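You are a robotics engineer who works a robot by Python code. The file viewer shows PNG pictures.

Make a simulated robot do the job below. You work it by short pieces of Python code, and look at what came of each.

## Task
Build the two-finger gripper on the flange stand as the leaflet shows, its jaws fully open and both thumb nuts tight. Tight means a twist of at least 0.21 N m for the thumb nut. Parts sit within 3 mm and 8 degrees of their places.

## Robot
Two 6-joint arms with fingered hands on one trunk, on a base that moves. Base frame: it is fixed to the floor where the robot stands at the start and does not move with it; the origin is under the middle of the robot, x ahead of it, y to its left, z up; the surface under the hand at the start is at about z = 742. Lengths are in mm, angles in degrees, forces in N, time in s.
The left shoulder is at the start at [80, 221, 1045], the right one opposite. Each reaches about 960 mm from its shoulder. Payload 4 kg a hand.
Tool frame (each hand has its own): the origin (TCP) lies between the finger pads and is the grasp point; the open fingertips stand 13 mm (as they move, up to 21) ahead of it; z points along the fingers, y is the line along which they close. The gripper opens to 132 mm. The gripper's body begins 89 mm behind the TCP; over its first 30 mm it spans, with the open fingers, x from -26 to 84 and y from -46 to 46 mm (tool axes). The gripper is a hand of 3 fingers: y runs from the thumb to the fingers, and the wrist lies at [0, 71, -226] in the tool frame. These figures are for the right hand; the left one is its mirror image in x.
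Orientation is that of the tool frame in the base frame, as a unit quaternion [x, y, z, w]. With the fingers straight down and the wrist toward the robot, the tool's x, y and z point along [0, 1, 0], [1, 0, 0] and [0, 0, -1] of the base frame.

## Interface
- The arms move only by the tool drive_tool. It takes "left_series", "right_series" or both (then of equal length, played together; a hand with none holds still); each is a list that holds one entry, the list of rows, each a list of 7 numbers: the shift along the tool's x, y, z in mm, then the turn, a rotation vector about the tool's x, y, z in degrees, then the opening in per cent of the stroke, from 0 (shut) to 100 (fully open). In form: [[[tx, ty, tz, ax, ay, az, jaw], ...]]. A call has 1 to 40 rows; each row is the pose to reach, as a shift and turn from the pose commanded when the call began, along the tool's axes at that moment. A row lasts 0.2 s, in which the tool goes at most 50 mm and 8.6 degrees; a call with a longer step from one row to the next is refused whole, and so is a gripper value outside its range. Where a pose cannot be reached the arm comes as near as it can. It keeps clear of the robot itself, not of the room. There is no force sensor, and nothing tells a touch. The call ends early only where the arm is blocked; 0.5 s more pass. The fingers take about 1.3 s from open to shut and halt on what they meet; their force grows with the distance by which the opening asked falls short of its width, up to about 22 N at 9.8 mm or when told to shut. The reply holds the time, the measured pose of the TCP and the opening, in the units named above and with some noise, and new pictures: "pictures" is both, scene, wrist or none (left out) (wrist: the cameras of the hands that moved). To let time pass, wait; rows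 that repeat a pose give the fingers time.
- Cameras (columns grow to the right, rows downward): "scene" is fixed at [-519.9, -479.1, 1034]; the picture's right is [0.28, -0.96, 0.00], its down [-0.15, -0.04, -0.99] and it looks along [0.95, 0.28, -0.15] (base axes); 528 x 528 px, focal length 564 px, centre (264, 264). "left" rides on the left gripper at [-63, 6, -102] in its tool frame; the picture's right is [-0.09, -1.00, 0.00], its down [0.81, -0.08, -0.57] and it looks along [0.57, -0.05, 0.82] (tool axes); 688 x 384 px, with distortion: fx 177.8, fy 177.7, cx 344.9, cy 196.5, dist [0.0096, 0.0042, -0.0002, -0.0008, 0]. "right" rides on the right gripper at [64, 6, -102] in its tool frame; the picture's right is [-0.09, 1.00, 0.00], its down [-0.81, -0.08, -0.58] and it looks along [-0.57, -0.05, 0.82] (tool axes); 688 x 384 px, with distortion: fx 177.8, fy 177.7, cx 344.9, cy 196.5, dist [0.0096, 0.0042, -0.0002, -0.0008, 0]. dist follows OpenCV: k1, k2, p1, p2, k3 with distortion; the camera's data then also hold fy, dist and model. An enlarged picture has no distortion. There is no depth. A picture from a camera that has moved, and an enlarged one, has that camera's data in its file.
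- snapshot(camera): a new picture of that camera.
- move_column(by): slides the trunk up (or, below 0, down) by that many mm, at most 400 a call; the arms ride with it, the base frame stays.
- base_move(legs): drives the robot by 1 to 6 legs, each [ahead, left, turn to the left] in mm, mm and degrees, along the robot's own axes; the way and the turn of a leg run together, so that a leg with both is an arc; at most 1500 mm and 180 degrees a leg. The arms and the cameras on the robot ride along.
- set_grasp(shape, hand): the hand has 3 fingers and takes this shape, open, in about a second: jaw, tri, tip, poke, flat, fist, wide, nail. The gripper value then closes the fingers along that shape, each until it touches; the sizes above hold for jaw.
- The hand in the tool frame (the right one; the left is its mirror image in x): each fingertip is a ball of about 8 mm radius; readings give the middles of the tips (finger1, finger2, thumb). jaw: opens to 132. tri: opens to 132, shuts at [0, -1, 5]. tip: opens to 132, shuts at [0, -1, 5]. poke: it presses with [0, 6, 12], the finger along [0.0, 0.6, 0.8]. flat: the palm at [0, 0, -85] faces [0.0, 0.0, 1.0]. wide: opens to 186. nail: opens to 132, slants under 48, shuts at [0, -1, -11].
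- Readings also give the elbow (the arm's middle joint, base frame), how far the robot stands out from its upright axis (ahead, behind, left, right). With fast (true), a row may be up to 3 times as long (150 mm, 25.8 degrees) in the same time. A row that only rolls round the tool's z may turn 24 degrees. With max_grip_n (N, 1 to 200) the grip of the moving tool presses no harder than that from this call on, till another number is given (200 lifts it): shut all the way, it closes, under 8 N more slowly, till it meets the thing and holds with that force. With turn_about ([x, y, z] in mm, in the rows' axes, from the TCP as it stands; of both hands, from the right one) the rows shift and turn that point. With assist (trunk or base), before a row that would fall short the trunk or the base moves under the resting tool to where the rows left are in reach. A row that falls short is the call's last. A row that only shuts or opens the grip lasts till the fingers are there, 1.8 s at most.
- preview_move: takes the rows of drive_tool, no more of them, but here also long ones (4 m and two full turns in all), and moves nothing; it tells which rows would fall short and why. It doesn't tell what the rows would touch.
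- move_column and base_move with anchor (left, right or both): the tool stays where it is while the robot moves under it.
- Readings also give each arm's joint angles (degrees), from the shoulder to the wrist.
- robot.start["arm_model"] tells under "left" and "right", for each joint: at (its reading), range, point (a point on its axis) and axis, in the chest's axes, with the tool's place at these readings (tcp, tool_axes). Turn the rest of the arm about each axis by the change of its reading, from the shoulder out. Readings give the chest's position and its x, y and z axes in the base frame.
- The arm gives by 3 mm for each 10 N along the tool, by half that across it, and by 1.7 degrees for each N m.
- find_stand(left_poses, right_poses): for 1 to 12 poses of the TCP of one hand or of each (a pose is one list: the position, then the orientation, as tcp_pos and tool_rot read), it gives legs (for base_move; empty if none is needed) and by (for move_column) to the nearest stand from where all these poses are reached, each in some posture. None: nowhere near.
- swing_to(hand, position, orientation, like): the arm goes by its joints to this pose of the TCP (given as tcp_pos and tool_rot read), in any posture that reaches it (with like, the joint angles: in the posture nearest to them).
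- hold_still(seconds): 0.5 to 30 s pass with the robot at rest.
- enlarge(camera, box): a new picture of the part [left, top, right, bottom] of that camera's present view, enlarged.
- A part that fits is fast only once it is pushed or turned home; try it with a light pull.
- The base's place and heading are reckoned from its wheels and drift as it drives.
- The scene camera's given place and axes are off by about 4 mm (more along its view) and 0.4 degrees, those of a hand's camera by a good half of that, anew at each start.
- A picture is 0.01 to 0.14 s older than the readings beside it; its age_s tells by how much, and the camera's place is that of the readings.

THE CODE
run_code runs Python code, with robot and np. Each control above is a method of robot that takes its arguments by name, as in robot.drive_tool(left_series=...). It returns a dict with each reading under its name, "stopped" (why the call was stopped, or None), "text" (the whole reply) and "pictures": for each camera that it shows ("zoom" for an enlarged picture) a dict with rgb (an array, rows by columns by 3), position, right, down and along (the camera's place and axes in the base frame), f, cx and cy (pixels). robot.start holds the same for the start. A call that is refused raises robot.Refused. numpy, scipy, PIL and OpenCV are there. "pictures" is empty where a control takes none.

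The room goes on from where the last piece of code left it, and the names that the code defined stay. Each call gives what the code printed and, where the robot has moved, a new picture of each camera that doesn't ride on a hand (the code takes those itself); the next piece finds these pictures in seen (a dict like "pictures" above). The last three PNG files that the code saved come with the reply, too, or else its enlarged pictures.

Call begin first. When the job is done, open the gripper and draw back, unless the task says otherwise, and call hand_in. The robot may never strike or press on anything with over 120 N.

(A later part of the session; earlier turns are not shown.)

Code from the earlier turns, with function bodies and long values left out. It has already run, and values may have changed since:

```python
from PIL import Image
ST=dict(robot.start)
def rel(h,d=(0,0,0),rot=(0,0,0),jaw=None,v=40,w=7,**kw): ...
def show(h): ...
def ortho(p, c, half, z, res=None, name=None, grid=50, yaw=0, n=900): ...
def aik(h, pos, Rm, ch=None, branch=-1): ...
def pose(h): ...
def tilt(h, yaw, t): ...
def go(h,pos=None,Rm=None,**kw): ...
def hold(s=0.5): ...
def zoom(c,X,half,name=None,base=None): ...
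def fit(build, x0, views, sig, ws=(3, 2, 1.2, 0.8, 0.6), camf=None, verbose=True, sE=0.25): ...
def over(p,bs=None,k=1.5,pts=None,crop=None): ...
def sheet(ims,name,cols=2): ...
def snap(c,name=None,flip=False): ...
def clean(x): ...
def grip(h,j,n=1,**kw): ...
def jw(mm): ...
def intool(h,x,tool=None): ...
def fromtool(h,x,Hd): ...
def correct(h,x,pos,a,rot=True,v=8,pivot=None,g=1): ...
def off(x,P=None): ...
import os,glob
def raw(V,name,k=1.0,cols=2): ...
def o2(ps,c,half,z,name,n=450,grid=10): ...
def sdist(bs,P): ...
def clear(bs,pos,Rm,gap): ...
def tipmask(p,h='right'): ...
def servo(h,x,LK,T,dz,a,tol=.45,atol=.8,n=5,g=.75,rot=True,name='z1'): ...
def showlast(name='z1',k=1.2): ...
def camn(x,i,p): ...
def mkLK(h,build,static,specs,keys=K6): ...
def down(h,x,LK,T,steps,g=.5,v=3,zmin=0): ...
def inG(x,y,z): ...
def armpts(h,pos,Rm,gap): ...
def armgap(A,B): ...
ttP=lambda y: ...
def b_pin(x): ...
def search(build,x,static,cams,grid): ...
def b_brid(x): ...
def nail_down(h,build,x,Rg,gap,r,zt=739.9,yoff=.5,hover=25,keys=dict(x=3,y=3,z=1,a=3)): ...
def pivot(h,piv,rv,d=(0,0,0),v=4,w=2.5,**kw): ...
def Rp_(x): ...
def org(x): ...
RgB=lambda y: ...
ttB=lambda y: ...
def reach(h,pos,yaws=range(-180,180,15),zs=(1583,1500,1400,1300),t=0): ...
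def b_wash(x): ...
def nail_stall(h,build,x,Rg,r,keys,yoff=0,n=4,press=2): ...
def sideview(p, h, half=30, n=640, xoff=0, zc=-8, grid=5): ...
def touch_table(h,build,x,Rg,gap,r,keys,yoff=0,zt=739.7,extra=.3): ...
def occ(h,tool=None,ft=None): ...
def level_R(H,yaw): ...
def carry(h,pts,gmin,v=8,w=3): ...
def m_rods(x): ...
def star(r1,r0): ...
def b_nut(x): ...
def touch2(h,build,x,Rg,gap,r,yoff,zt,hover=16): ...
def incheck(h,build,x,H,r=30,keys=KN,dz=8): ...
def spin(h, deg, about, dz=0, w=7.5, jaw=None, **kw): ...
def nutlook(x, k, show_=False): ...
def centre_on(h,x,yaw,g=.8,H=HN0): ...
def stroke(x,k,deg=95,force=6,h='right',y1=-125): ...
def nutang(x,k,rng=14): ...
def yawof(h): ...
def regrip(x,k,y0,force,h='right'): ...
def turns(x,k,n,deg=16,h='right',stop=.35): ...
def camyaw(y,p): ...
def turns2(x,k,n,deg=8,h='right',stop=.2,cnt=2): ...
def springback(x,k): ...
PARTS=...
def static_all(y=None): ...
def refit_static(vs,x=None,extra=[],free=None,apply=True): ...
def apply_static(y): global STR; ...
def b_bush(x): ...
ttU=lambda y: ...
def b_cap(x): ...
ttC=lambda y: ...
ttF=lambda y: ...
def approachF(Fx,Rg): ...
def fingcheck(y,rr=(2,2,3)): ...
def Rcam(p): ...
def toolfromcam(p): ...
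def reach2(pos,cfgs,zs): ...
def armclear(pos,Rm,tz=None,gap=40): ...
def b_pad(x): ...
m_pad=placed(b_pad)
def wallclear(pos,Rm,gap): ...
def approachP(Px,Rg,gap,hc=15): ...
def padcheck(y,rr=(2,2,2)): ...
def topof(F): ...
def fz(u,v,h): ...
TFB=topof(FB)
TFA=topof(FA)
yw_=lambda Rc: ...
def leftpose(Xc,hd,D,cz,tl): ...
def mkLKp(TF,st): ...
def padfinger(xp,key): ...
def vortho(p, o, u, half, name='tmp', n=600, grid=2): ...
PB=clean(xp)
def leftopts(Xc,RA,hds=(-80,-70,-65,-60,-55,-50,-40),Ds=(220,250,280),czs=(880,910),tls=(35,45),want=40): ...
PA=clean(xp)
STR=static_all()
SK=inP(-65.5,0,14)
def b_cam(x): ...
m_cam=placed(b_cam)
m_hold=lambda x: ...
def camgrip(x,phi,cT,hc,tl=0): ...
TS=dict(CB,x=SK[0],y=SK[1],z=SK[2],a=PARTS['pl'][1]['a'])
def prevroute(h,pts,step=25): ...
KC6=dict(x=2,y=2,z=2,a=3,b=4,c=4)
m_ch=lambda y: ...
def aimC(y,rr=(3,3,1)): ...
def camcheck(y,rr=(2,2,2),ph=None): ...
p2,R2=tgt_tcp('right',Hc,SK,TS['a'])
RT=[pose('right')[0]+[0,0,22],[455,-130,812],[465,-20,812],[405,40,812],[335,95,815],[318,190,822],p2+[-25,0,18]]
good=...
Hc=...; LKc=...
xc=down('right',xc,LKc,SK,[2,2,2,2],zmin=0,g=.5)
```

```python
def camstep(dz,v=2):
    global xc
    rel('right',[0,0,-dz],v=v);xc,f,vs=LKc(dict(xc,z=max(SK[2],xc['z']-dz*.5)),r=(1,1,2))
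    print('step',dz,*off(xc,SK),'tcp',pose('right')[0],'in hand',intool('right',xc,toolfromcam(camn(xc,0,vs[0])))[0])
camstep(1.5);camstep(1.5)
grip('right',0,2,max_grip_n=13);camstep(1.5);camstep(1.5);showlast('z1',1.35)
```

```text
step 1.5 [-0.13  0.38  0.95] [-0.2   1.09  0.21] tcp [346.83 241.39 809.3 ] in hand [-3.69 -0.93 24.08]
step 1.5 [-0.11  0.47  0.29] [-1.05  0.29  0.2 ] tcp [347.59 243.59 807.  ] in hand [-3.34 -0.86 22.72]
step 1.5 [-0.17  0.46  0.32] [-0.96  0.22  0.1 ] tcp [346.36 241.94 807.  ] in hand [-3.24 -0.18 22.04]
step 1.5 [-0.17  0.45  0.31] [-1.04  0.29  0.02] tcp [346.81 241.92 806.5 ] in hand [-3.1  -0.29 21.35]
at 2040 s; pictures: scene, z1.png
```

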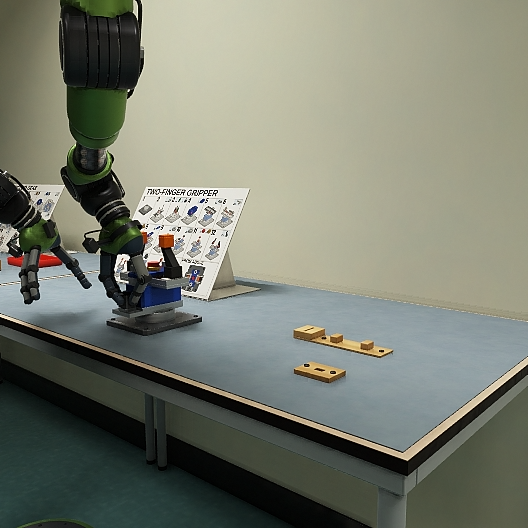

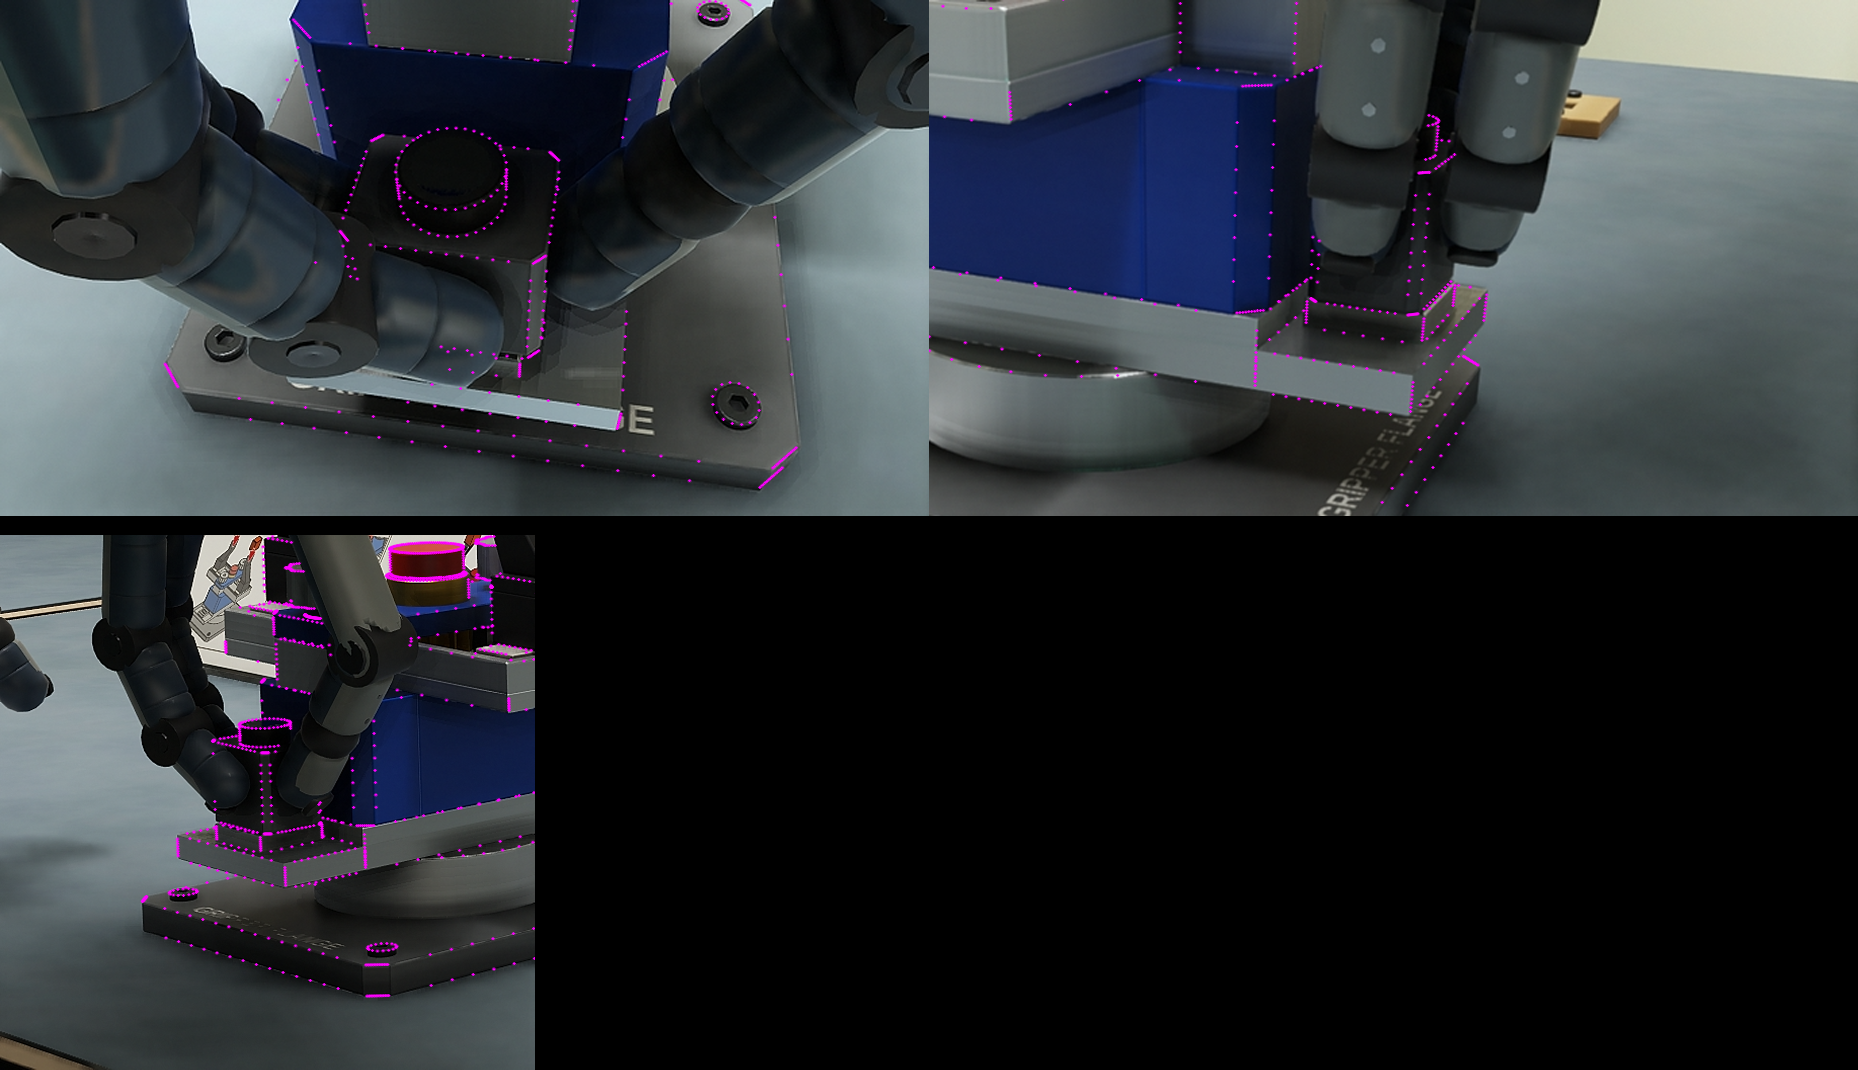

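```python
def padshift():
    v=zoom('scene',(TFA+TFB)/2+[0,0,-10],55);y=dict(dx=0,dy=0,dz=0)
    f=lambda y:[b for P_ in (PA,PB) for b in m_pad(dict(P_,y=P_['y']+y['dy'],z=P_['z']+y['dz']))]
    y=fit(f,y,[v],dict(dy=3,dz=3),ws=(2,1.2,.8),verbose=False);return round(y['dy'],2),round(y['dz'],2)
print(padshift())
grip('right',0,2,max_grip_n=20)
z0=pose('right')[0][2];tot=0
for dz in (1.2,1.2,1.2,1.2):
    camstep(dz);tot+=dz;print('  extra force',round((tot-(z0-pose('right')[0][2]))/.3),padshift())
hold(.5)
```

```text
(np.float64(0.36), np.float64(0.1))
step 1.2 [-0.18  0.5   0.31] [-0.94  0.37  0.08] tcp [346.8 241.7 806.1] in hand [-3.29 -0.09 21.15]
  extra force 4 (np.float64(0.37), np.float64(0.1))
step 1.2 [-0.16  0.51  0.31] [-0.9   0.25  0.17] tcp [347.9  241.21 806.  ] in hand [-3.43  0.12 20.78]
  extra force 7 (np.float64(0.39), np.float64(0.1))
step 1.2 [-0.1   0.48  0.3 ] [-0.95  0.11  0.07] tcp [347.81 241.39 805.6 ] in hand [-3.52 -0.07 20.46]
  extra force 10 (np.float64(0.5), np.float64(0.09))
step 1.2 [-0.09  0.51  0.36] [-0.92  0.04  0.13] tcp [347.83 241.84 805.5 ] in hand [-3.61  0.05 20.34]
  extra force 14 (np.float64(0.61), np.float64(0.11))
at 2043 s; pictures: scene, 5862_zoom.png, 5864_zoom.png, 5866_zoom.png
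```

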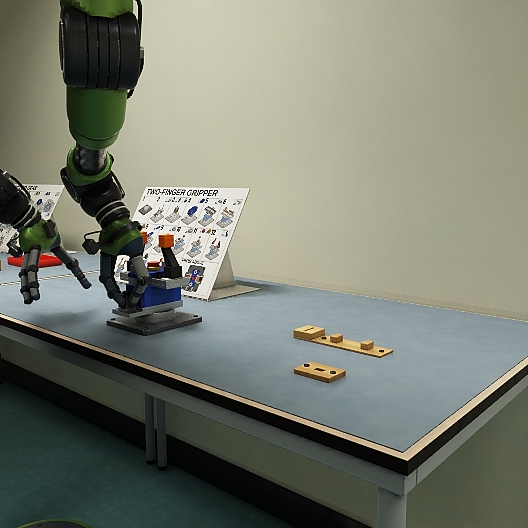

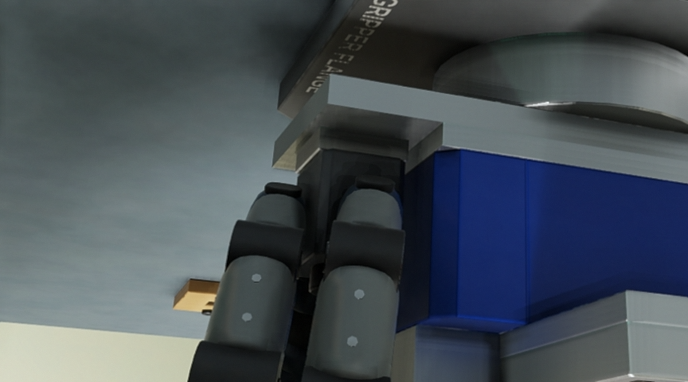

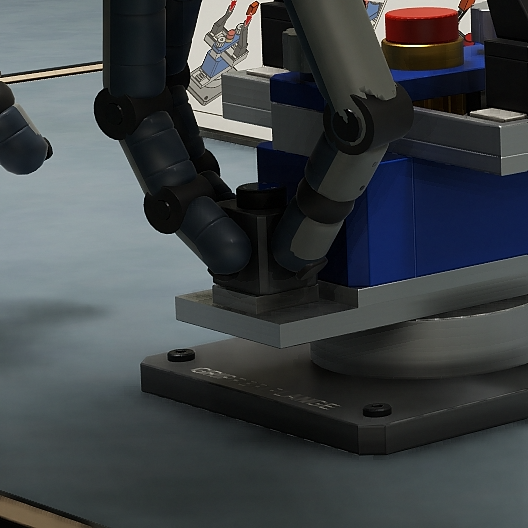

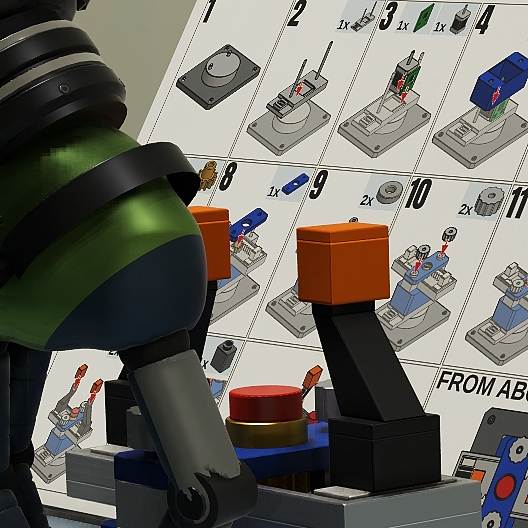

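```python
camstep(-5.5,3);grip('right',0,1,max_grip_n=8);print(padshift())
for dz in (1.3,1.3,1.3,1.3):
    camstep(-dz);print(padshift())
    if xc['z']-SK[2]>1.6: break
showlast('z1',1.35)
```

```text
step -5.5 [-0.02  0.49  0.37] [-1.07 -0.02  0.11] tcp [347.69 241.66 806.  ] in hand [-3.75  0.17 20.69]
(np.float64(0.43), np.float64(0.09))
step -1.3 [-0.03  0.57  0.31] [-1.01  0.    0.16] tcp [346.61 241.4  806.4 ] in hand [-3.67  0.05 21.59]
(np.float64(0.42), np.float64(0.1))
step -1.3 [-0.02  0.59  0.32] [-0.97  0.    0.25] tcp [346.47 241.45 806.7 ] in hand [-3.76 -0.04 21.82]
(np.float64(0.41), np.float64(0.1))
step -1.3 [-0.05  0.56  0.32] [-0.97  0.08  0.24] tcp [346.98 241.78 807.1 ] in hand [-3.64  0.06 22.28]
(np.float64(0.42), np.float64(0.12))
step -1.3 [-0.07  0.53  0.35] [-1.    0.11  0.23] tcp [347.07 241.82 807.2 ] in hand [-3.55  0.11 22.31]
(np.float64(0.39), np.float64(0.12))
at 2047 s; pictures: scene, z1.png
```

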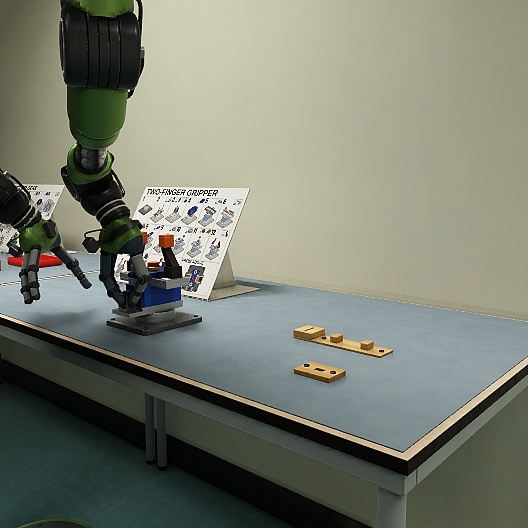

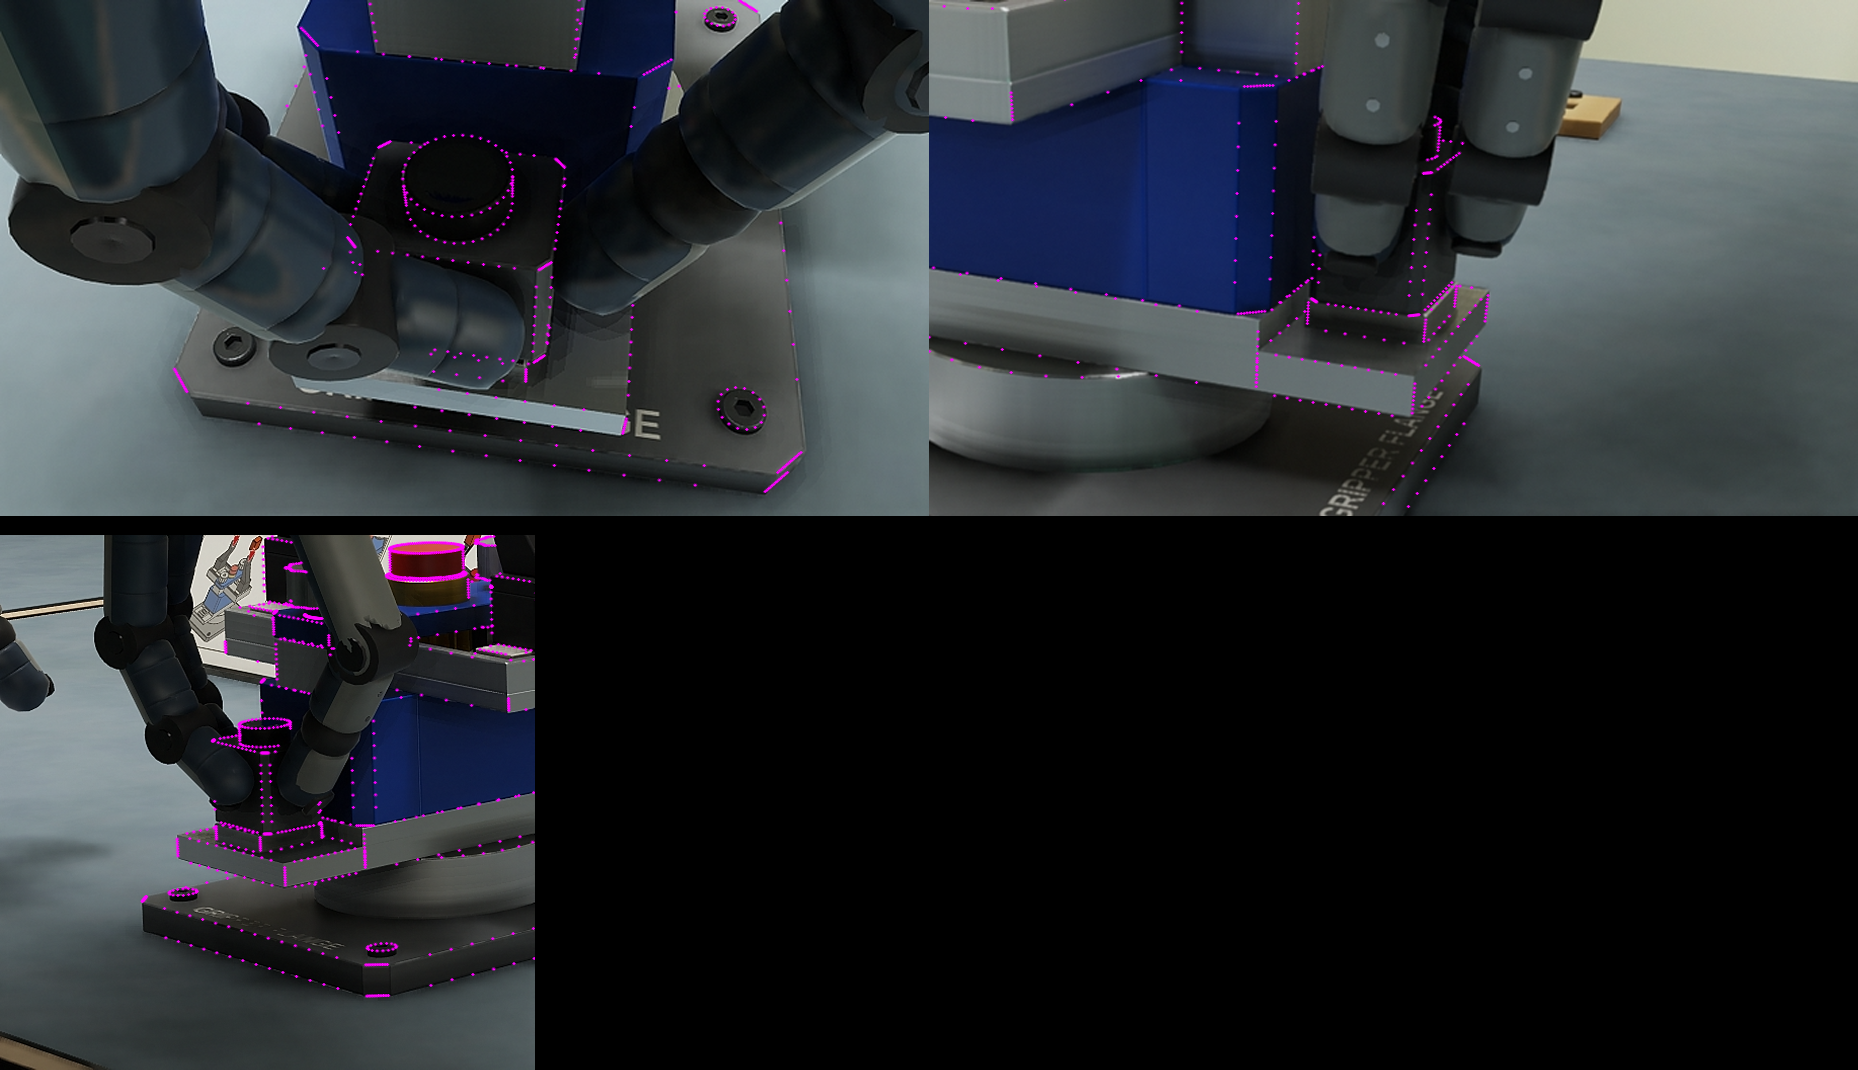

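```python
rel('right',[0,0,-3],v=2)
grip('right',jw(48),2);print(ST['right_fingertips'])
rel('right',[-4,0,10],v=4);rel('right',[-25,0,25],v=6)
xc,f,vs=LKc(xc);print(off(xc,SK));showlast('z1',1.35)
CAM=clean(xc);PARTS['cam']=[m_cam,CAM];STR=static_all();show('right')
```

```text
[[11.5, 31.8, 4.4], [-12.1, 33.3, 5.8], [0.8, -33.2, 3.0]]
(array([-0.  ,  0.45,  0.16]), array([-0.82,  0.38,  0.08]))
right [317.76 243.12 841.4 ] yaw 104.4 z [0.073, 0.051, -0.996] gap 48.8 q [ -68.5  -17.1    0.    89.1  -24.8 -101.7  -32.2] t 2052.3
at 2052 s; pictures: scene, z1.png
```

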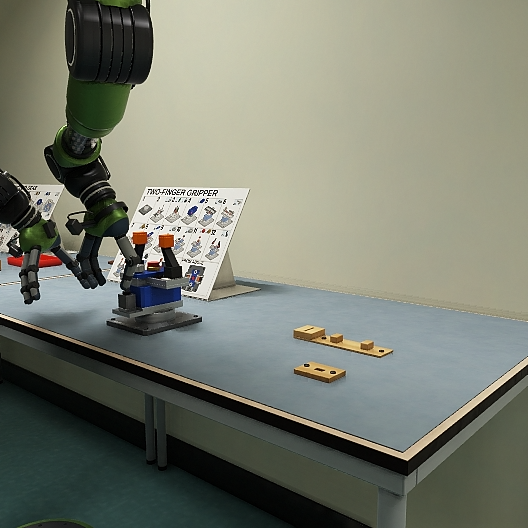

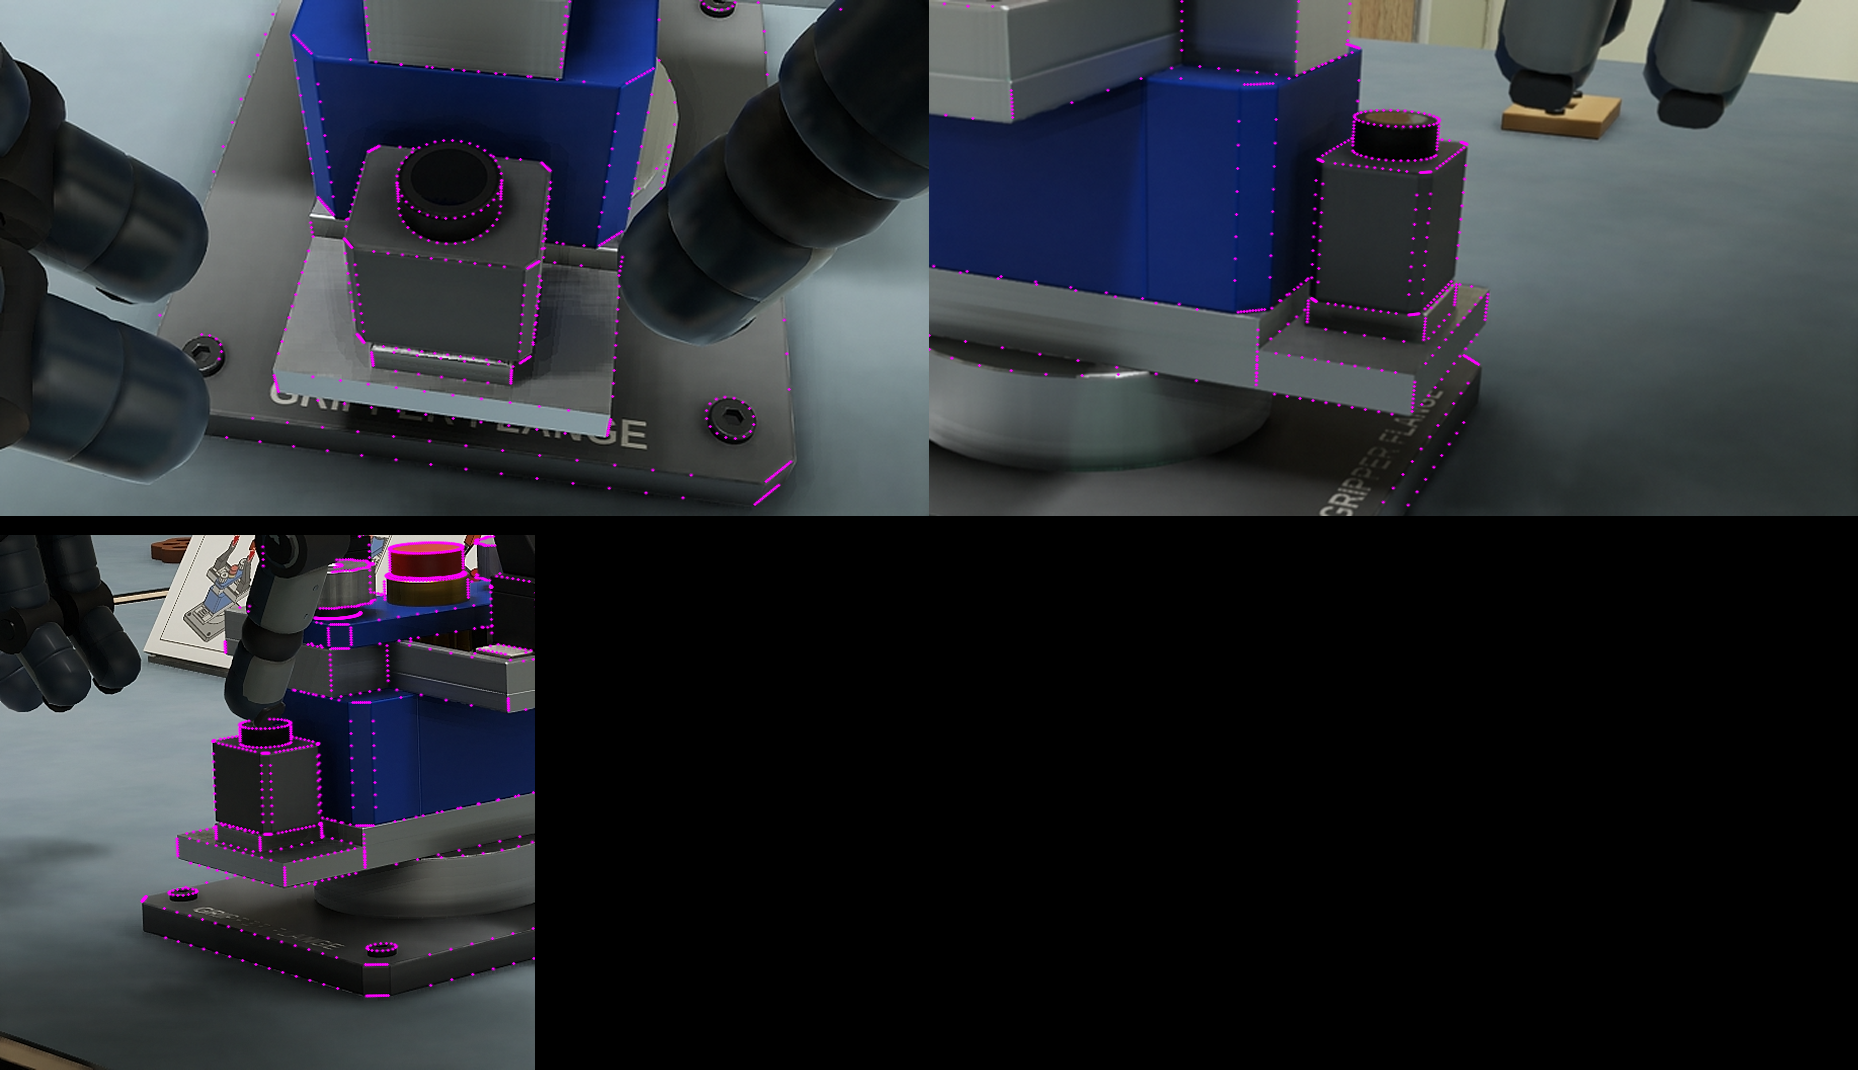

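```python
Rn=pose('right')[1]
RB=[[312,190,841],[330,95,835],[405,35,835],[480,20,880]]
for a,b in zip([pose('right')[0]]+RB,RB):
    L=[np.array(a)+(np.array(b)-np.array(a))*s for s in np.linspace(0,1,8)];print(b,min(clear(STR,p,Rn,49)[0] for p in L),round(min(aik('right',p,Rn)[1] for p in L)))
prevroute('right',[(q,Rn) for q in RB])
for q in RB: go('right',q,Rn,v=15)
go('right',[500,60,1000],tilt('right',135,10),v=20,jaw=100);show('right')
for C in ([405,243,1090],[417,243,1080]):
  for yw in (135,150,165,180,195):
    Rm=tilt('right',yw,-10);p=np.array(C)-Rm@np.array([64,6,-102]);print(C,yw,p.round(),round(aik('right',p,Rm)[1]),clear(STR,p,Rm,132)[0])
```

```text
[312, 190, 841] 25.3 14
[330, 95, 835] 29.1 18
[405, 35, 835] 48.8 34
[480, 20, 880] 76.2 41
15 every row is in reach
right [ 496.87   61.7  1000.3 ] yaw 135.0 z [0.124, 0.122, -0.985] gap 130.6 q [  -1.6  -24.9    0.   121.1  -25.2  -63.1 -124.6] t 2061.3
[405, 243, 1090] 135 [441. 271. 978.] 9 52.6
[405, 243, 1090] 150 [433. 279. 978.] 17 57.5
[405, 243, 1090] 165 [423. 285. 978.] 25 65.9
[405, 243, 1090] 180 [411. 288. 978.] 33 65.2
[405, 243, 1090] 195 [399. 288. 978.] 34 56.7
[417, 243, 1080] 135 [453. 271. 968.] 12 40.4
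[417, 243, 1080] 150 [445. 279. 968.] 19 44.9
[417, 243, 1080] 165 [435. 285. 968.] 27 51.1
[417, 243, 1080] 180 [423. 288. 968.] 35 60.9
[417, 243, 1080] 195 [411. 288. 968.] 37 58.3
at 2061 s; pictures: scene
```

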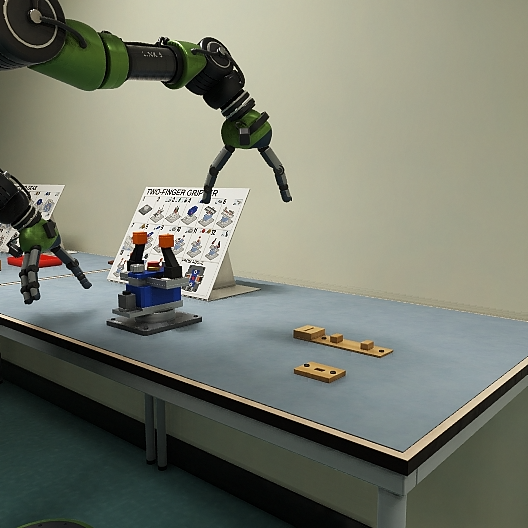

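```python
Rm=tilt('right',178,-10);p=np.array([412,243,1100])-Rm@np.array([64,6,-102])
go('right',[480,180,1005],tilt('right',160,0),v=20);go('right',p,Rm,v=15);show('right')
Vt=zoom('right',inG(0,0,10),95);Vs=zoom('scene',[410,243,845],105);Vl=zoom('left',[400,243,840],95)
Lf=snap('left')
raw([Vt,Vl],'z1',k=1.4)
y=refit_static([tipmask(Vt),tipmask(Vl),tipmask(Vs)]);showlast('z2',1.4)
o2([camn(y,0,Vt)],[412,243],85,842,'z3',n=900,grid=10)
```

```text
right [420.64 286.95 987.3 ] yaw 177.9 z [-0.008, -0.17, -0.985] gap 130.6 q [ -58.1  -13.2    0.   110.4  -38.8  -83.9 -123.4] t 2065.4
pl [-0.07, -0.12, 0.12, -0.24]
ho [-0.2, 0.02, 0.09, -0.4]
gu [0.05, 0.16, 0.12, -0.07]
r1 [0.23, 0.14, -0.06, 0.27]
r2 [0.07, -0.3, -0.12, 0.14]
br [0.11, -0.07, -0.02, -0.54]
w1 [0.22, 0.59, -0.11, 0.0]
w2 [-0.28, 0.21, -0.01, 0.0]
n2 [0.28, 0.02, 0.06, 0.05]
n1 [0.4, -0.2, 0.01, -0.06]
bu [0.41, 0.15, -0.01, 0.0]
ca [0.03, -0.02, -0.03, 0.0]
fa [-0.13, 0.1, -0.1, -0.0]
fb [0.21, -0.24, 0.01, 0.05]
pb [0.02, 0.34, -0.04, -0.04]
pa [0.13, 0.16, -0.01, 0.06]
cam [-0.06, 0.28, 0.09, 0.02]
rods [0.0, 0.0, 0.0, -0.0]
at 2065 s; pictures: scene, z1.png, z2.png, z3.png
```

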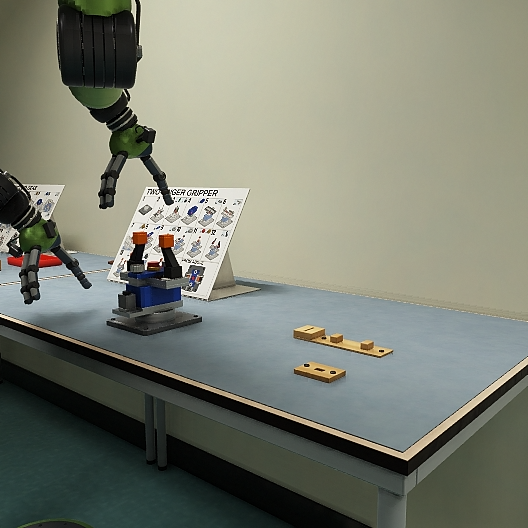

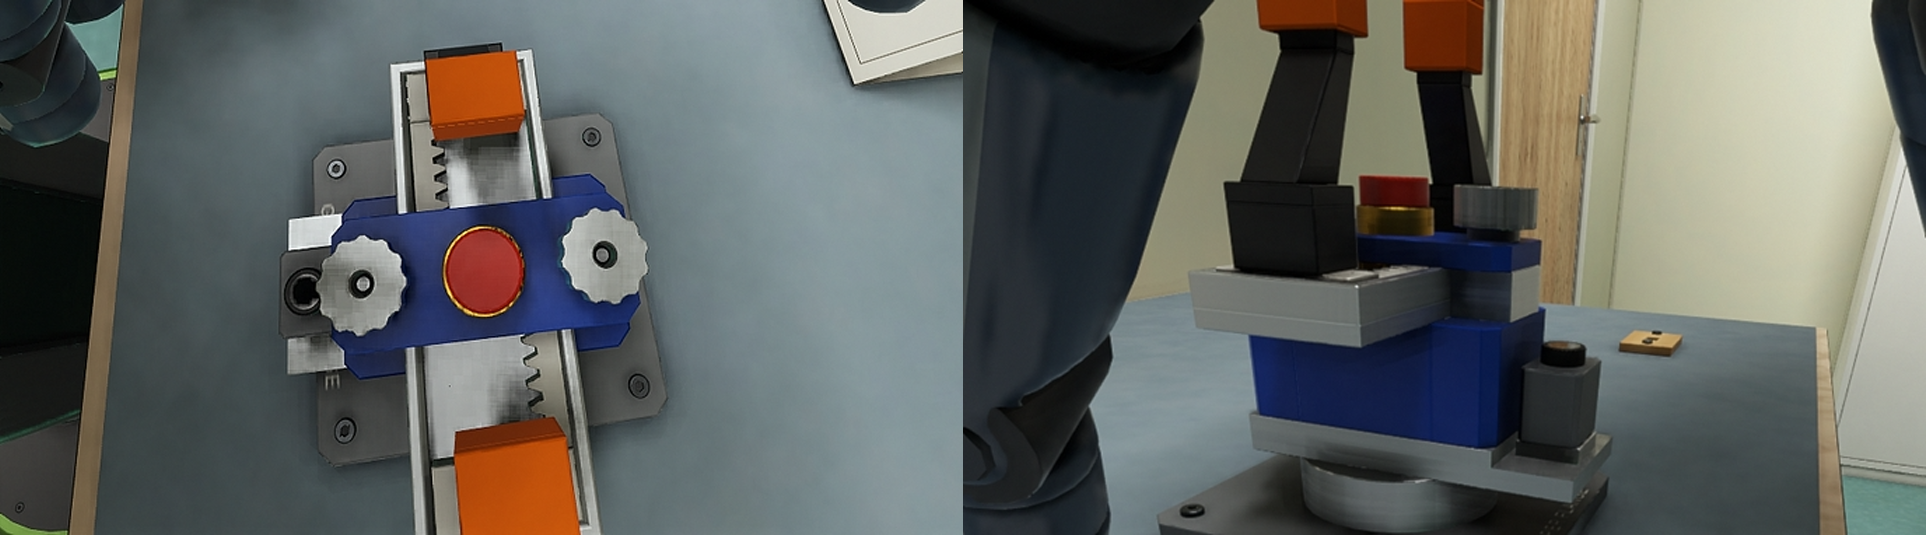

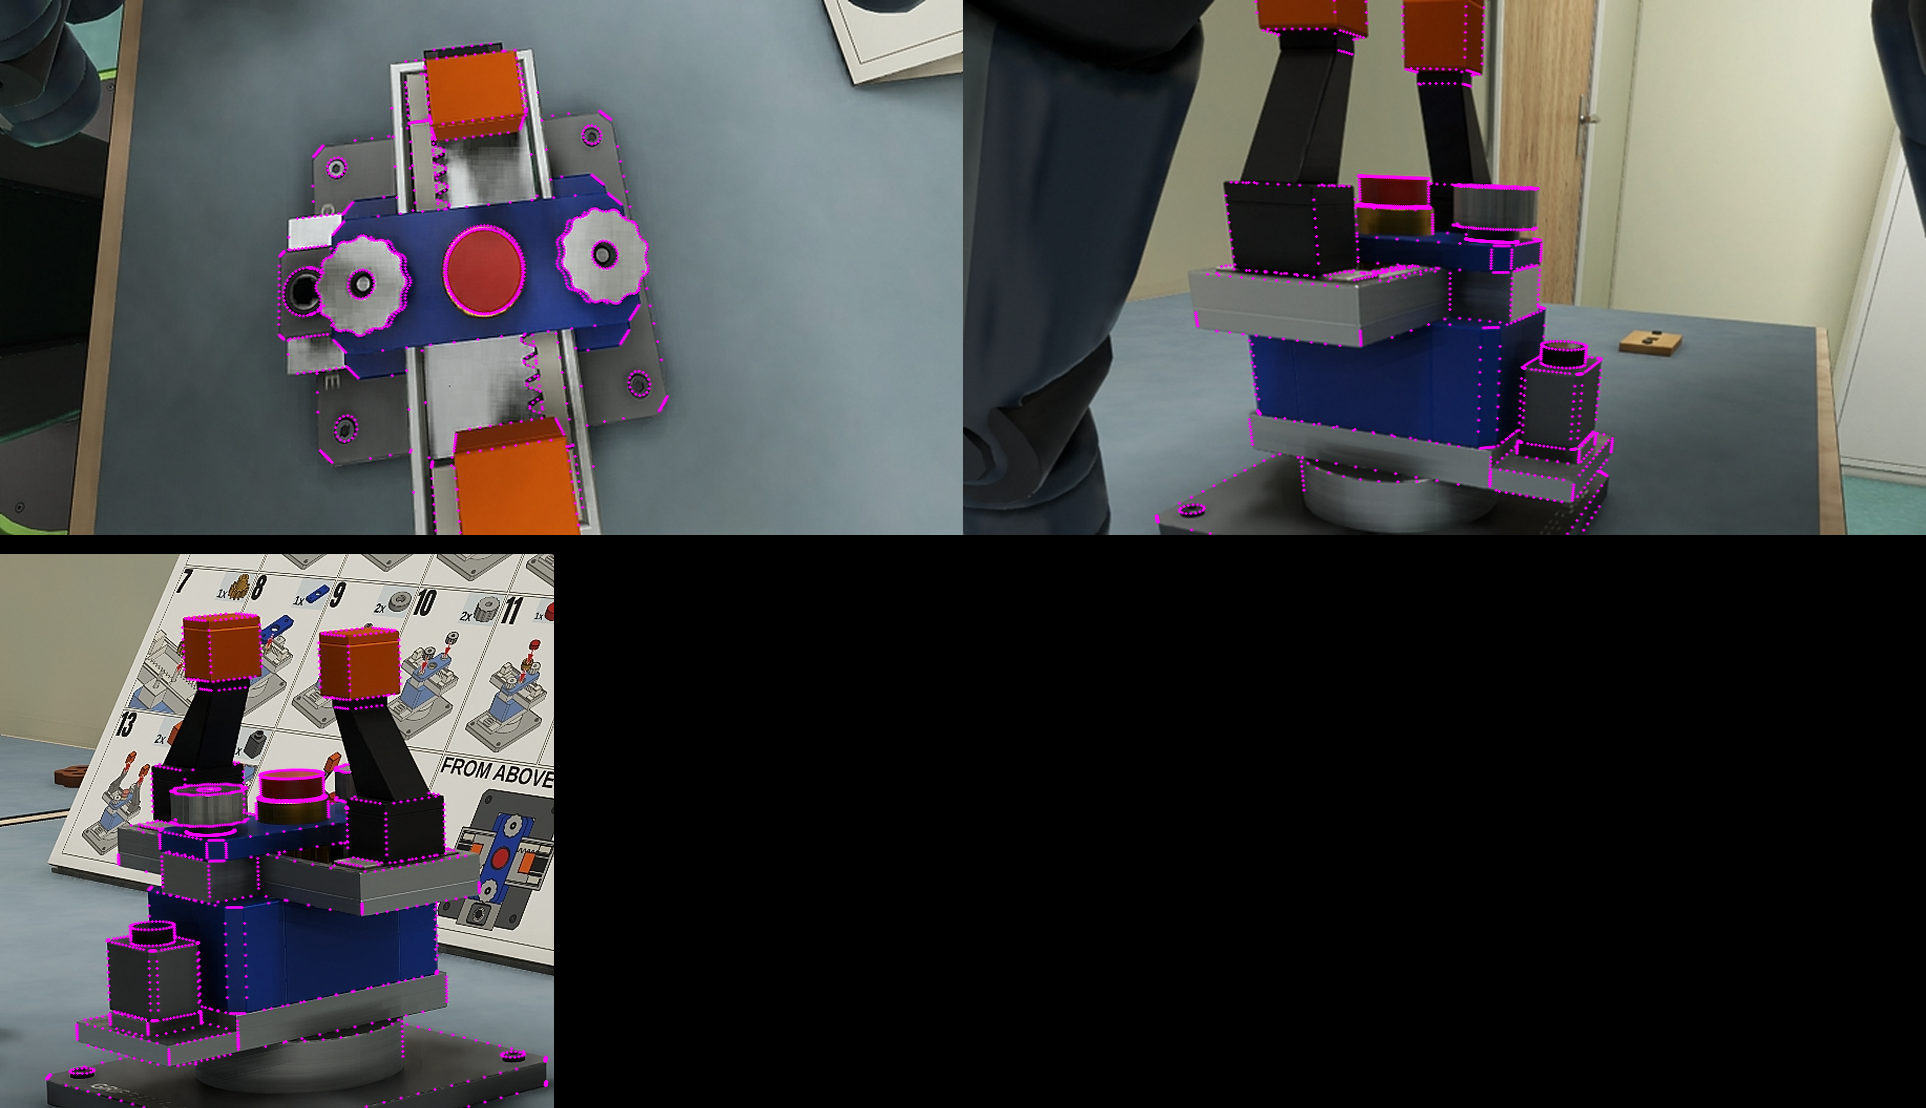

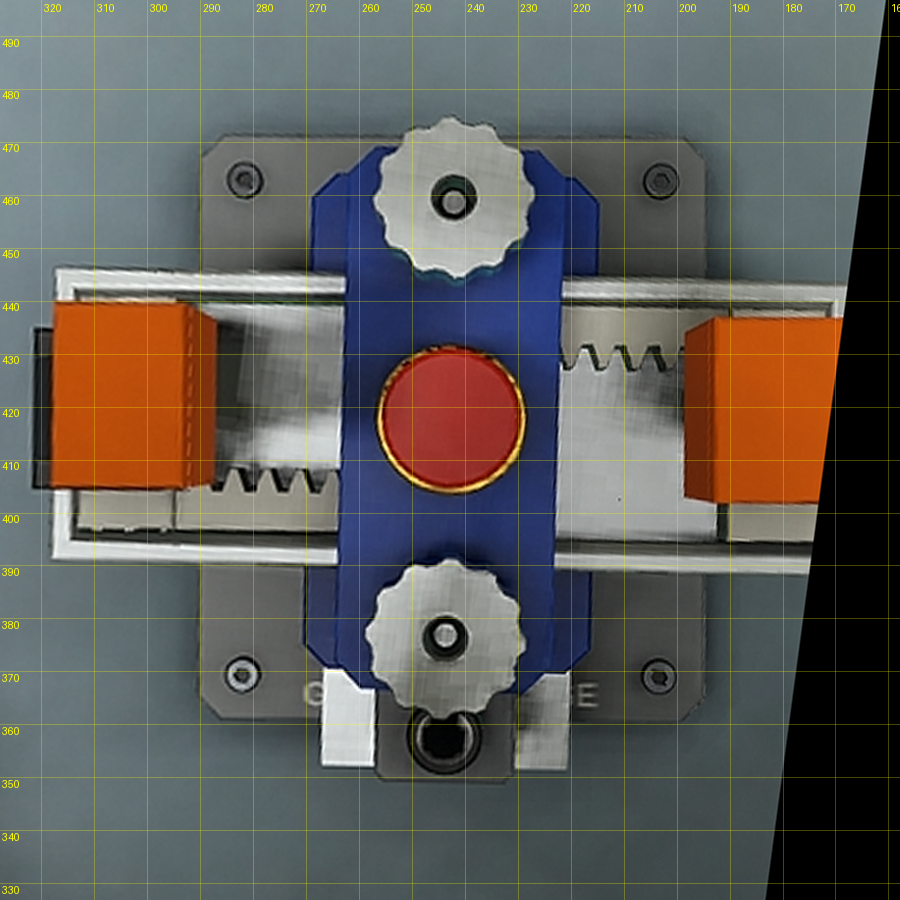

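```python
ims=[]
for C in ([385,314,1085],[385,172,1085]):
    Rm=tilt('right',178,-10);p=np.array(C)-Rm@np.array([64,6,-102]);print(clear(STR,p,Rm,132)[0],aik('right',p,Rm)[1])
    if C[1]<200: p=p+[0,0,8]
    go('right',p,Rm,v=15)
    v=tipmask(zoom('right',[405,C[1],842],35));ims.append(v)
    ortho(v,[410,C[1]+(-8 if C[1]>243 else 8)],25,841.5,name='tmp%d'%C[1],grid=5,n=700)
sheet([np.array(Image.open('tmp314.png')),np.array(Image.open('tmp172.png'))],'z2',2);os.remove('tmp314.png');os.remove('tmp172.png')
raw(ims,'z1',k=1.4)
```

```text
75.5 26.472399979239086
50.4 30.70411720929164
at 2070 s; pictures: scene, z2.png, z1.png
```

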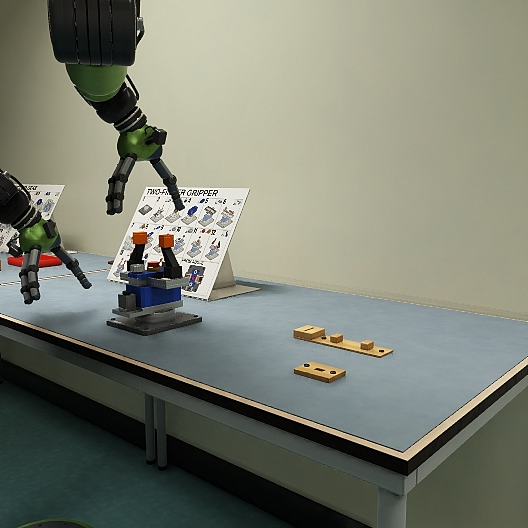

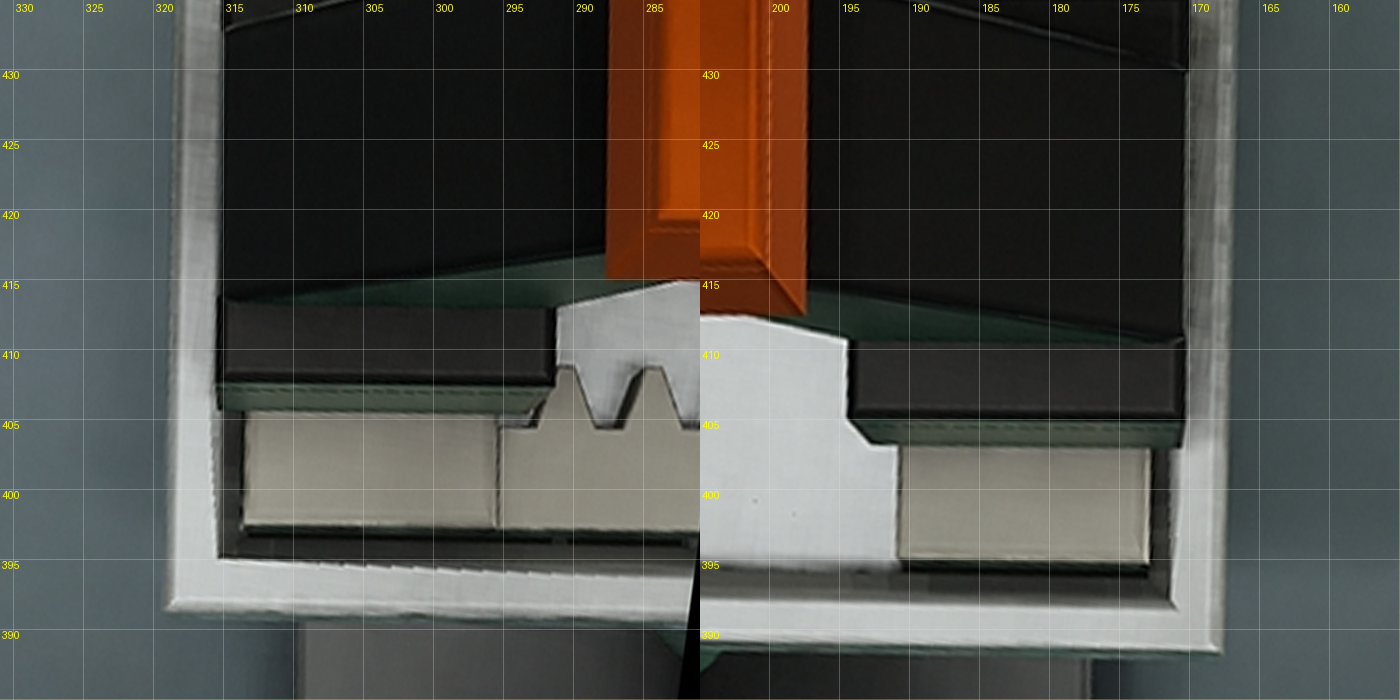

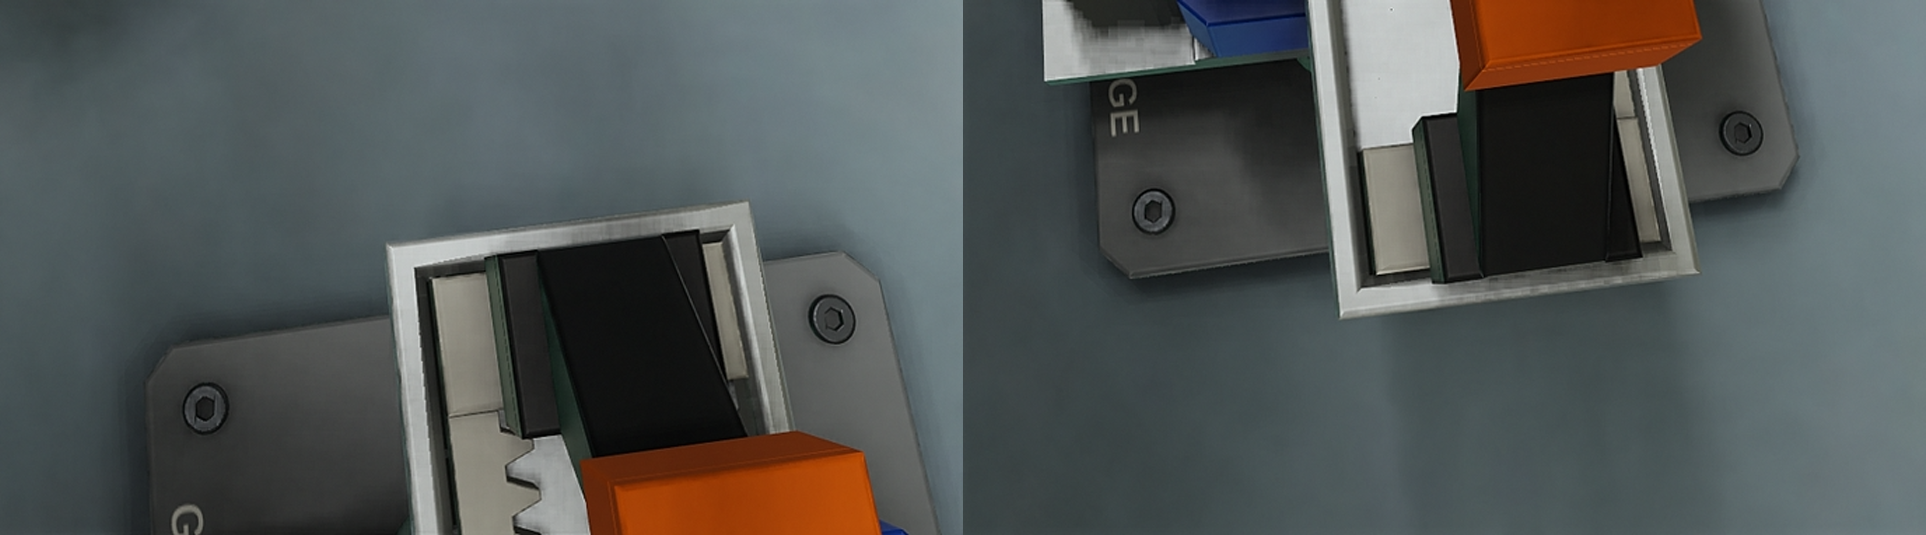

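```python
go('right',[490,100,1020],tilt('right',150,0),v=20)
go('right',[520,-40,1020],tilt('right',125,5),v=20,jaw=100)
go('left',[330,470,900],tilt('left',-160,15),v=20)
go('left',[440,500,980],tilt('left',-135,8),v=20);go('left',[490,640,1060],tilt('left',-115,5))
hold(2);show('right');show('left')
Vs=zoom('scene',[410,243,845],115);S0=snap('scene')
y=refit_static([tipmask(Vs)])
sheet([over(Vs,k=1.7),over(S0,k=1.7)],'z1',2)
```

```text
right [ 518.03  -39.3  1020.9 ] yaw 125.2 z [0.071, 0.052, -0.996] gap 130.6 q [  15.1  -16.5    0.   118.9  -22.8  -69.  -136.2] t 2082.7
left [ 492.44  641.43 1061.2 ] yaw -115.2 z [0.082, -0.035, -0.996] gap 131.9 q [  14.7  -17.8    0.   126.5  -27.1  -78.4 -130.2] t 2082.7
pl [-0.02, 0.1, 0.05, -0.22]
ho [-0.18, 0.23, 0.05, -0.16]
gu [-0.15, 0.17, 0.04, -0.17]
r1 [0.11, -0.17, 0.0, 0.06]
r2 [-0.12, -0.17, -0.1, -0.06]
br [-0.06, 0.05, 0.0, -0.25]
w1 [-0.23, 0.26, 0.06, 0.0]
w2 [-0.29, 0.21, -0.01, 0.0]
n2 [-0.04, 0.01, 0.01, 0.03]
n1 [0.0, -0.1, -0.07, 0.03]
bu [0.14, -0.03, 0.04, -0.01]
ca [-0.04, -0.05, -0.03, -0.0]
fa [-0.18, 0.12, -0.06, 0.03]
fb [0.22, -0.21, -0.05, -0.06]
pb [-0.21, 0.13, -0.02, -0.12]
pa [0.02, 0.07, 0.08, 0.03]
cam [-0.19, 0.22, 0.01, 0.01]
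rods [-0.0, 0.0, -0.0, -0.0]
at 2083 s; pictures: scene, z1.png
```

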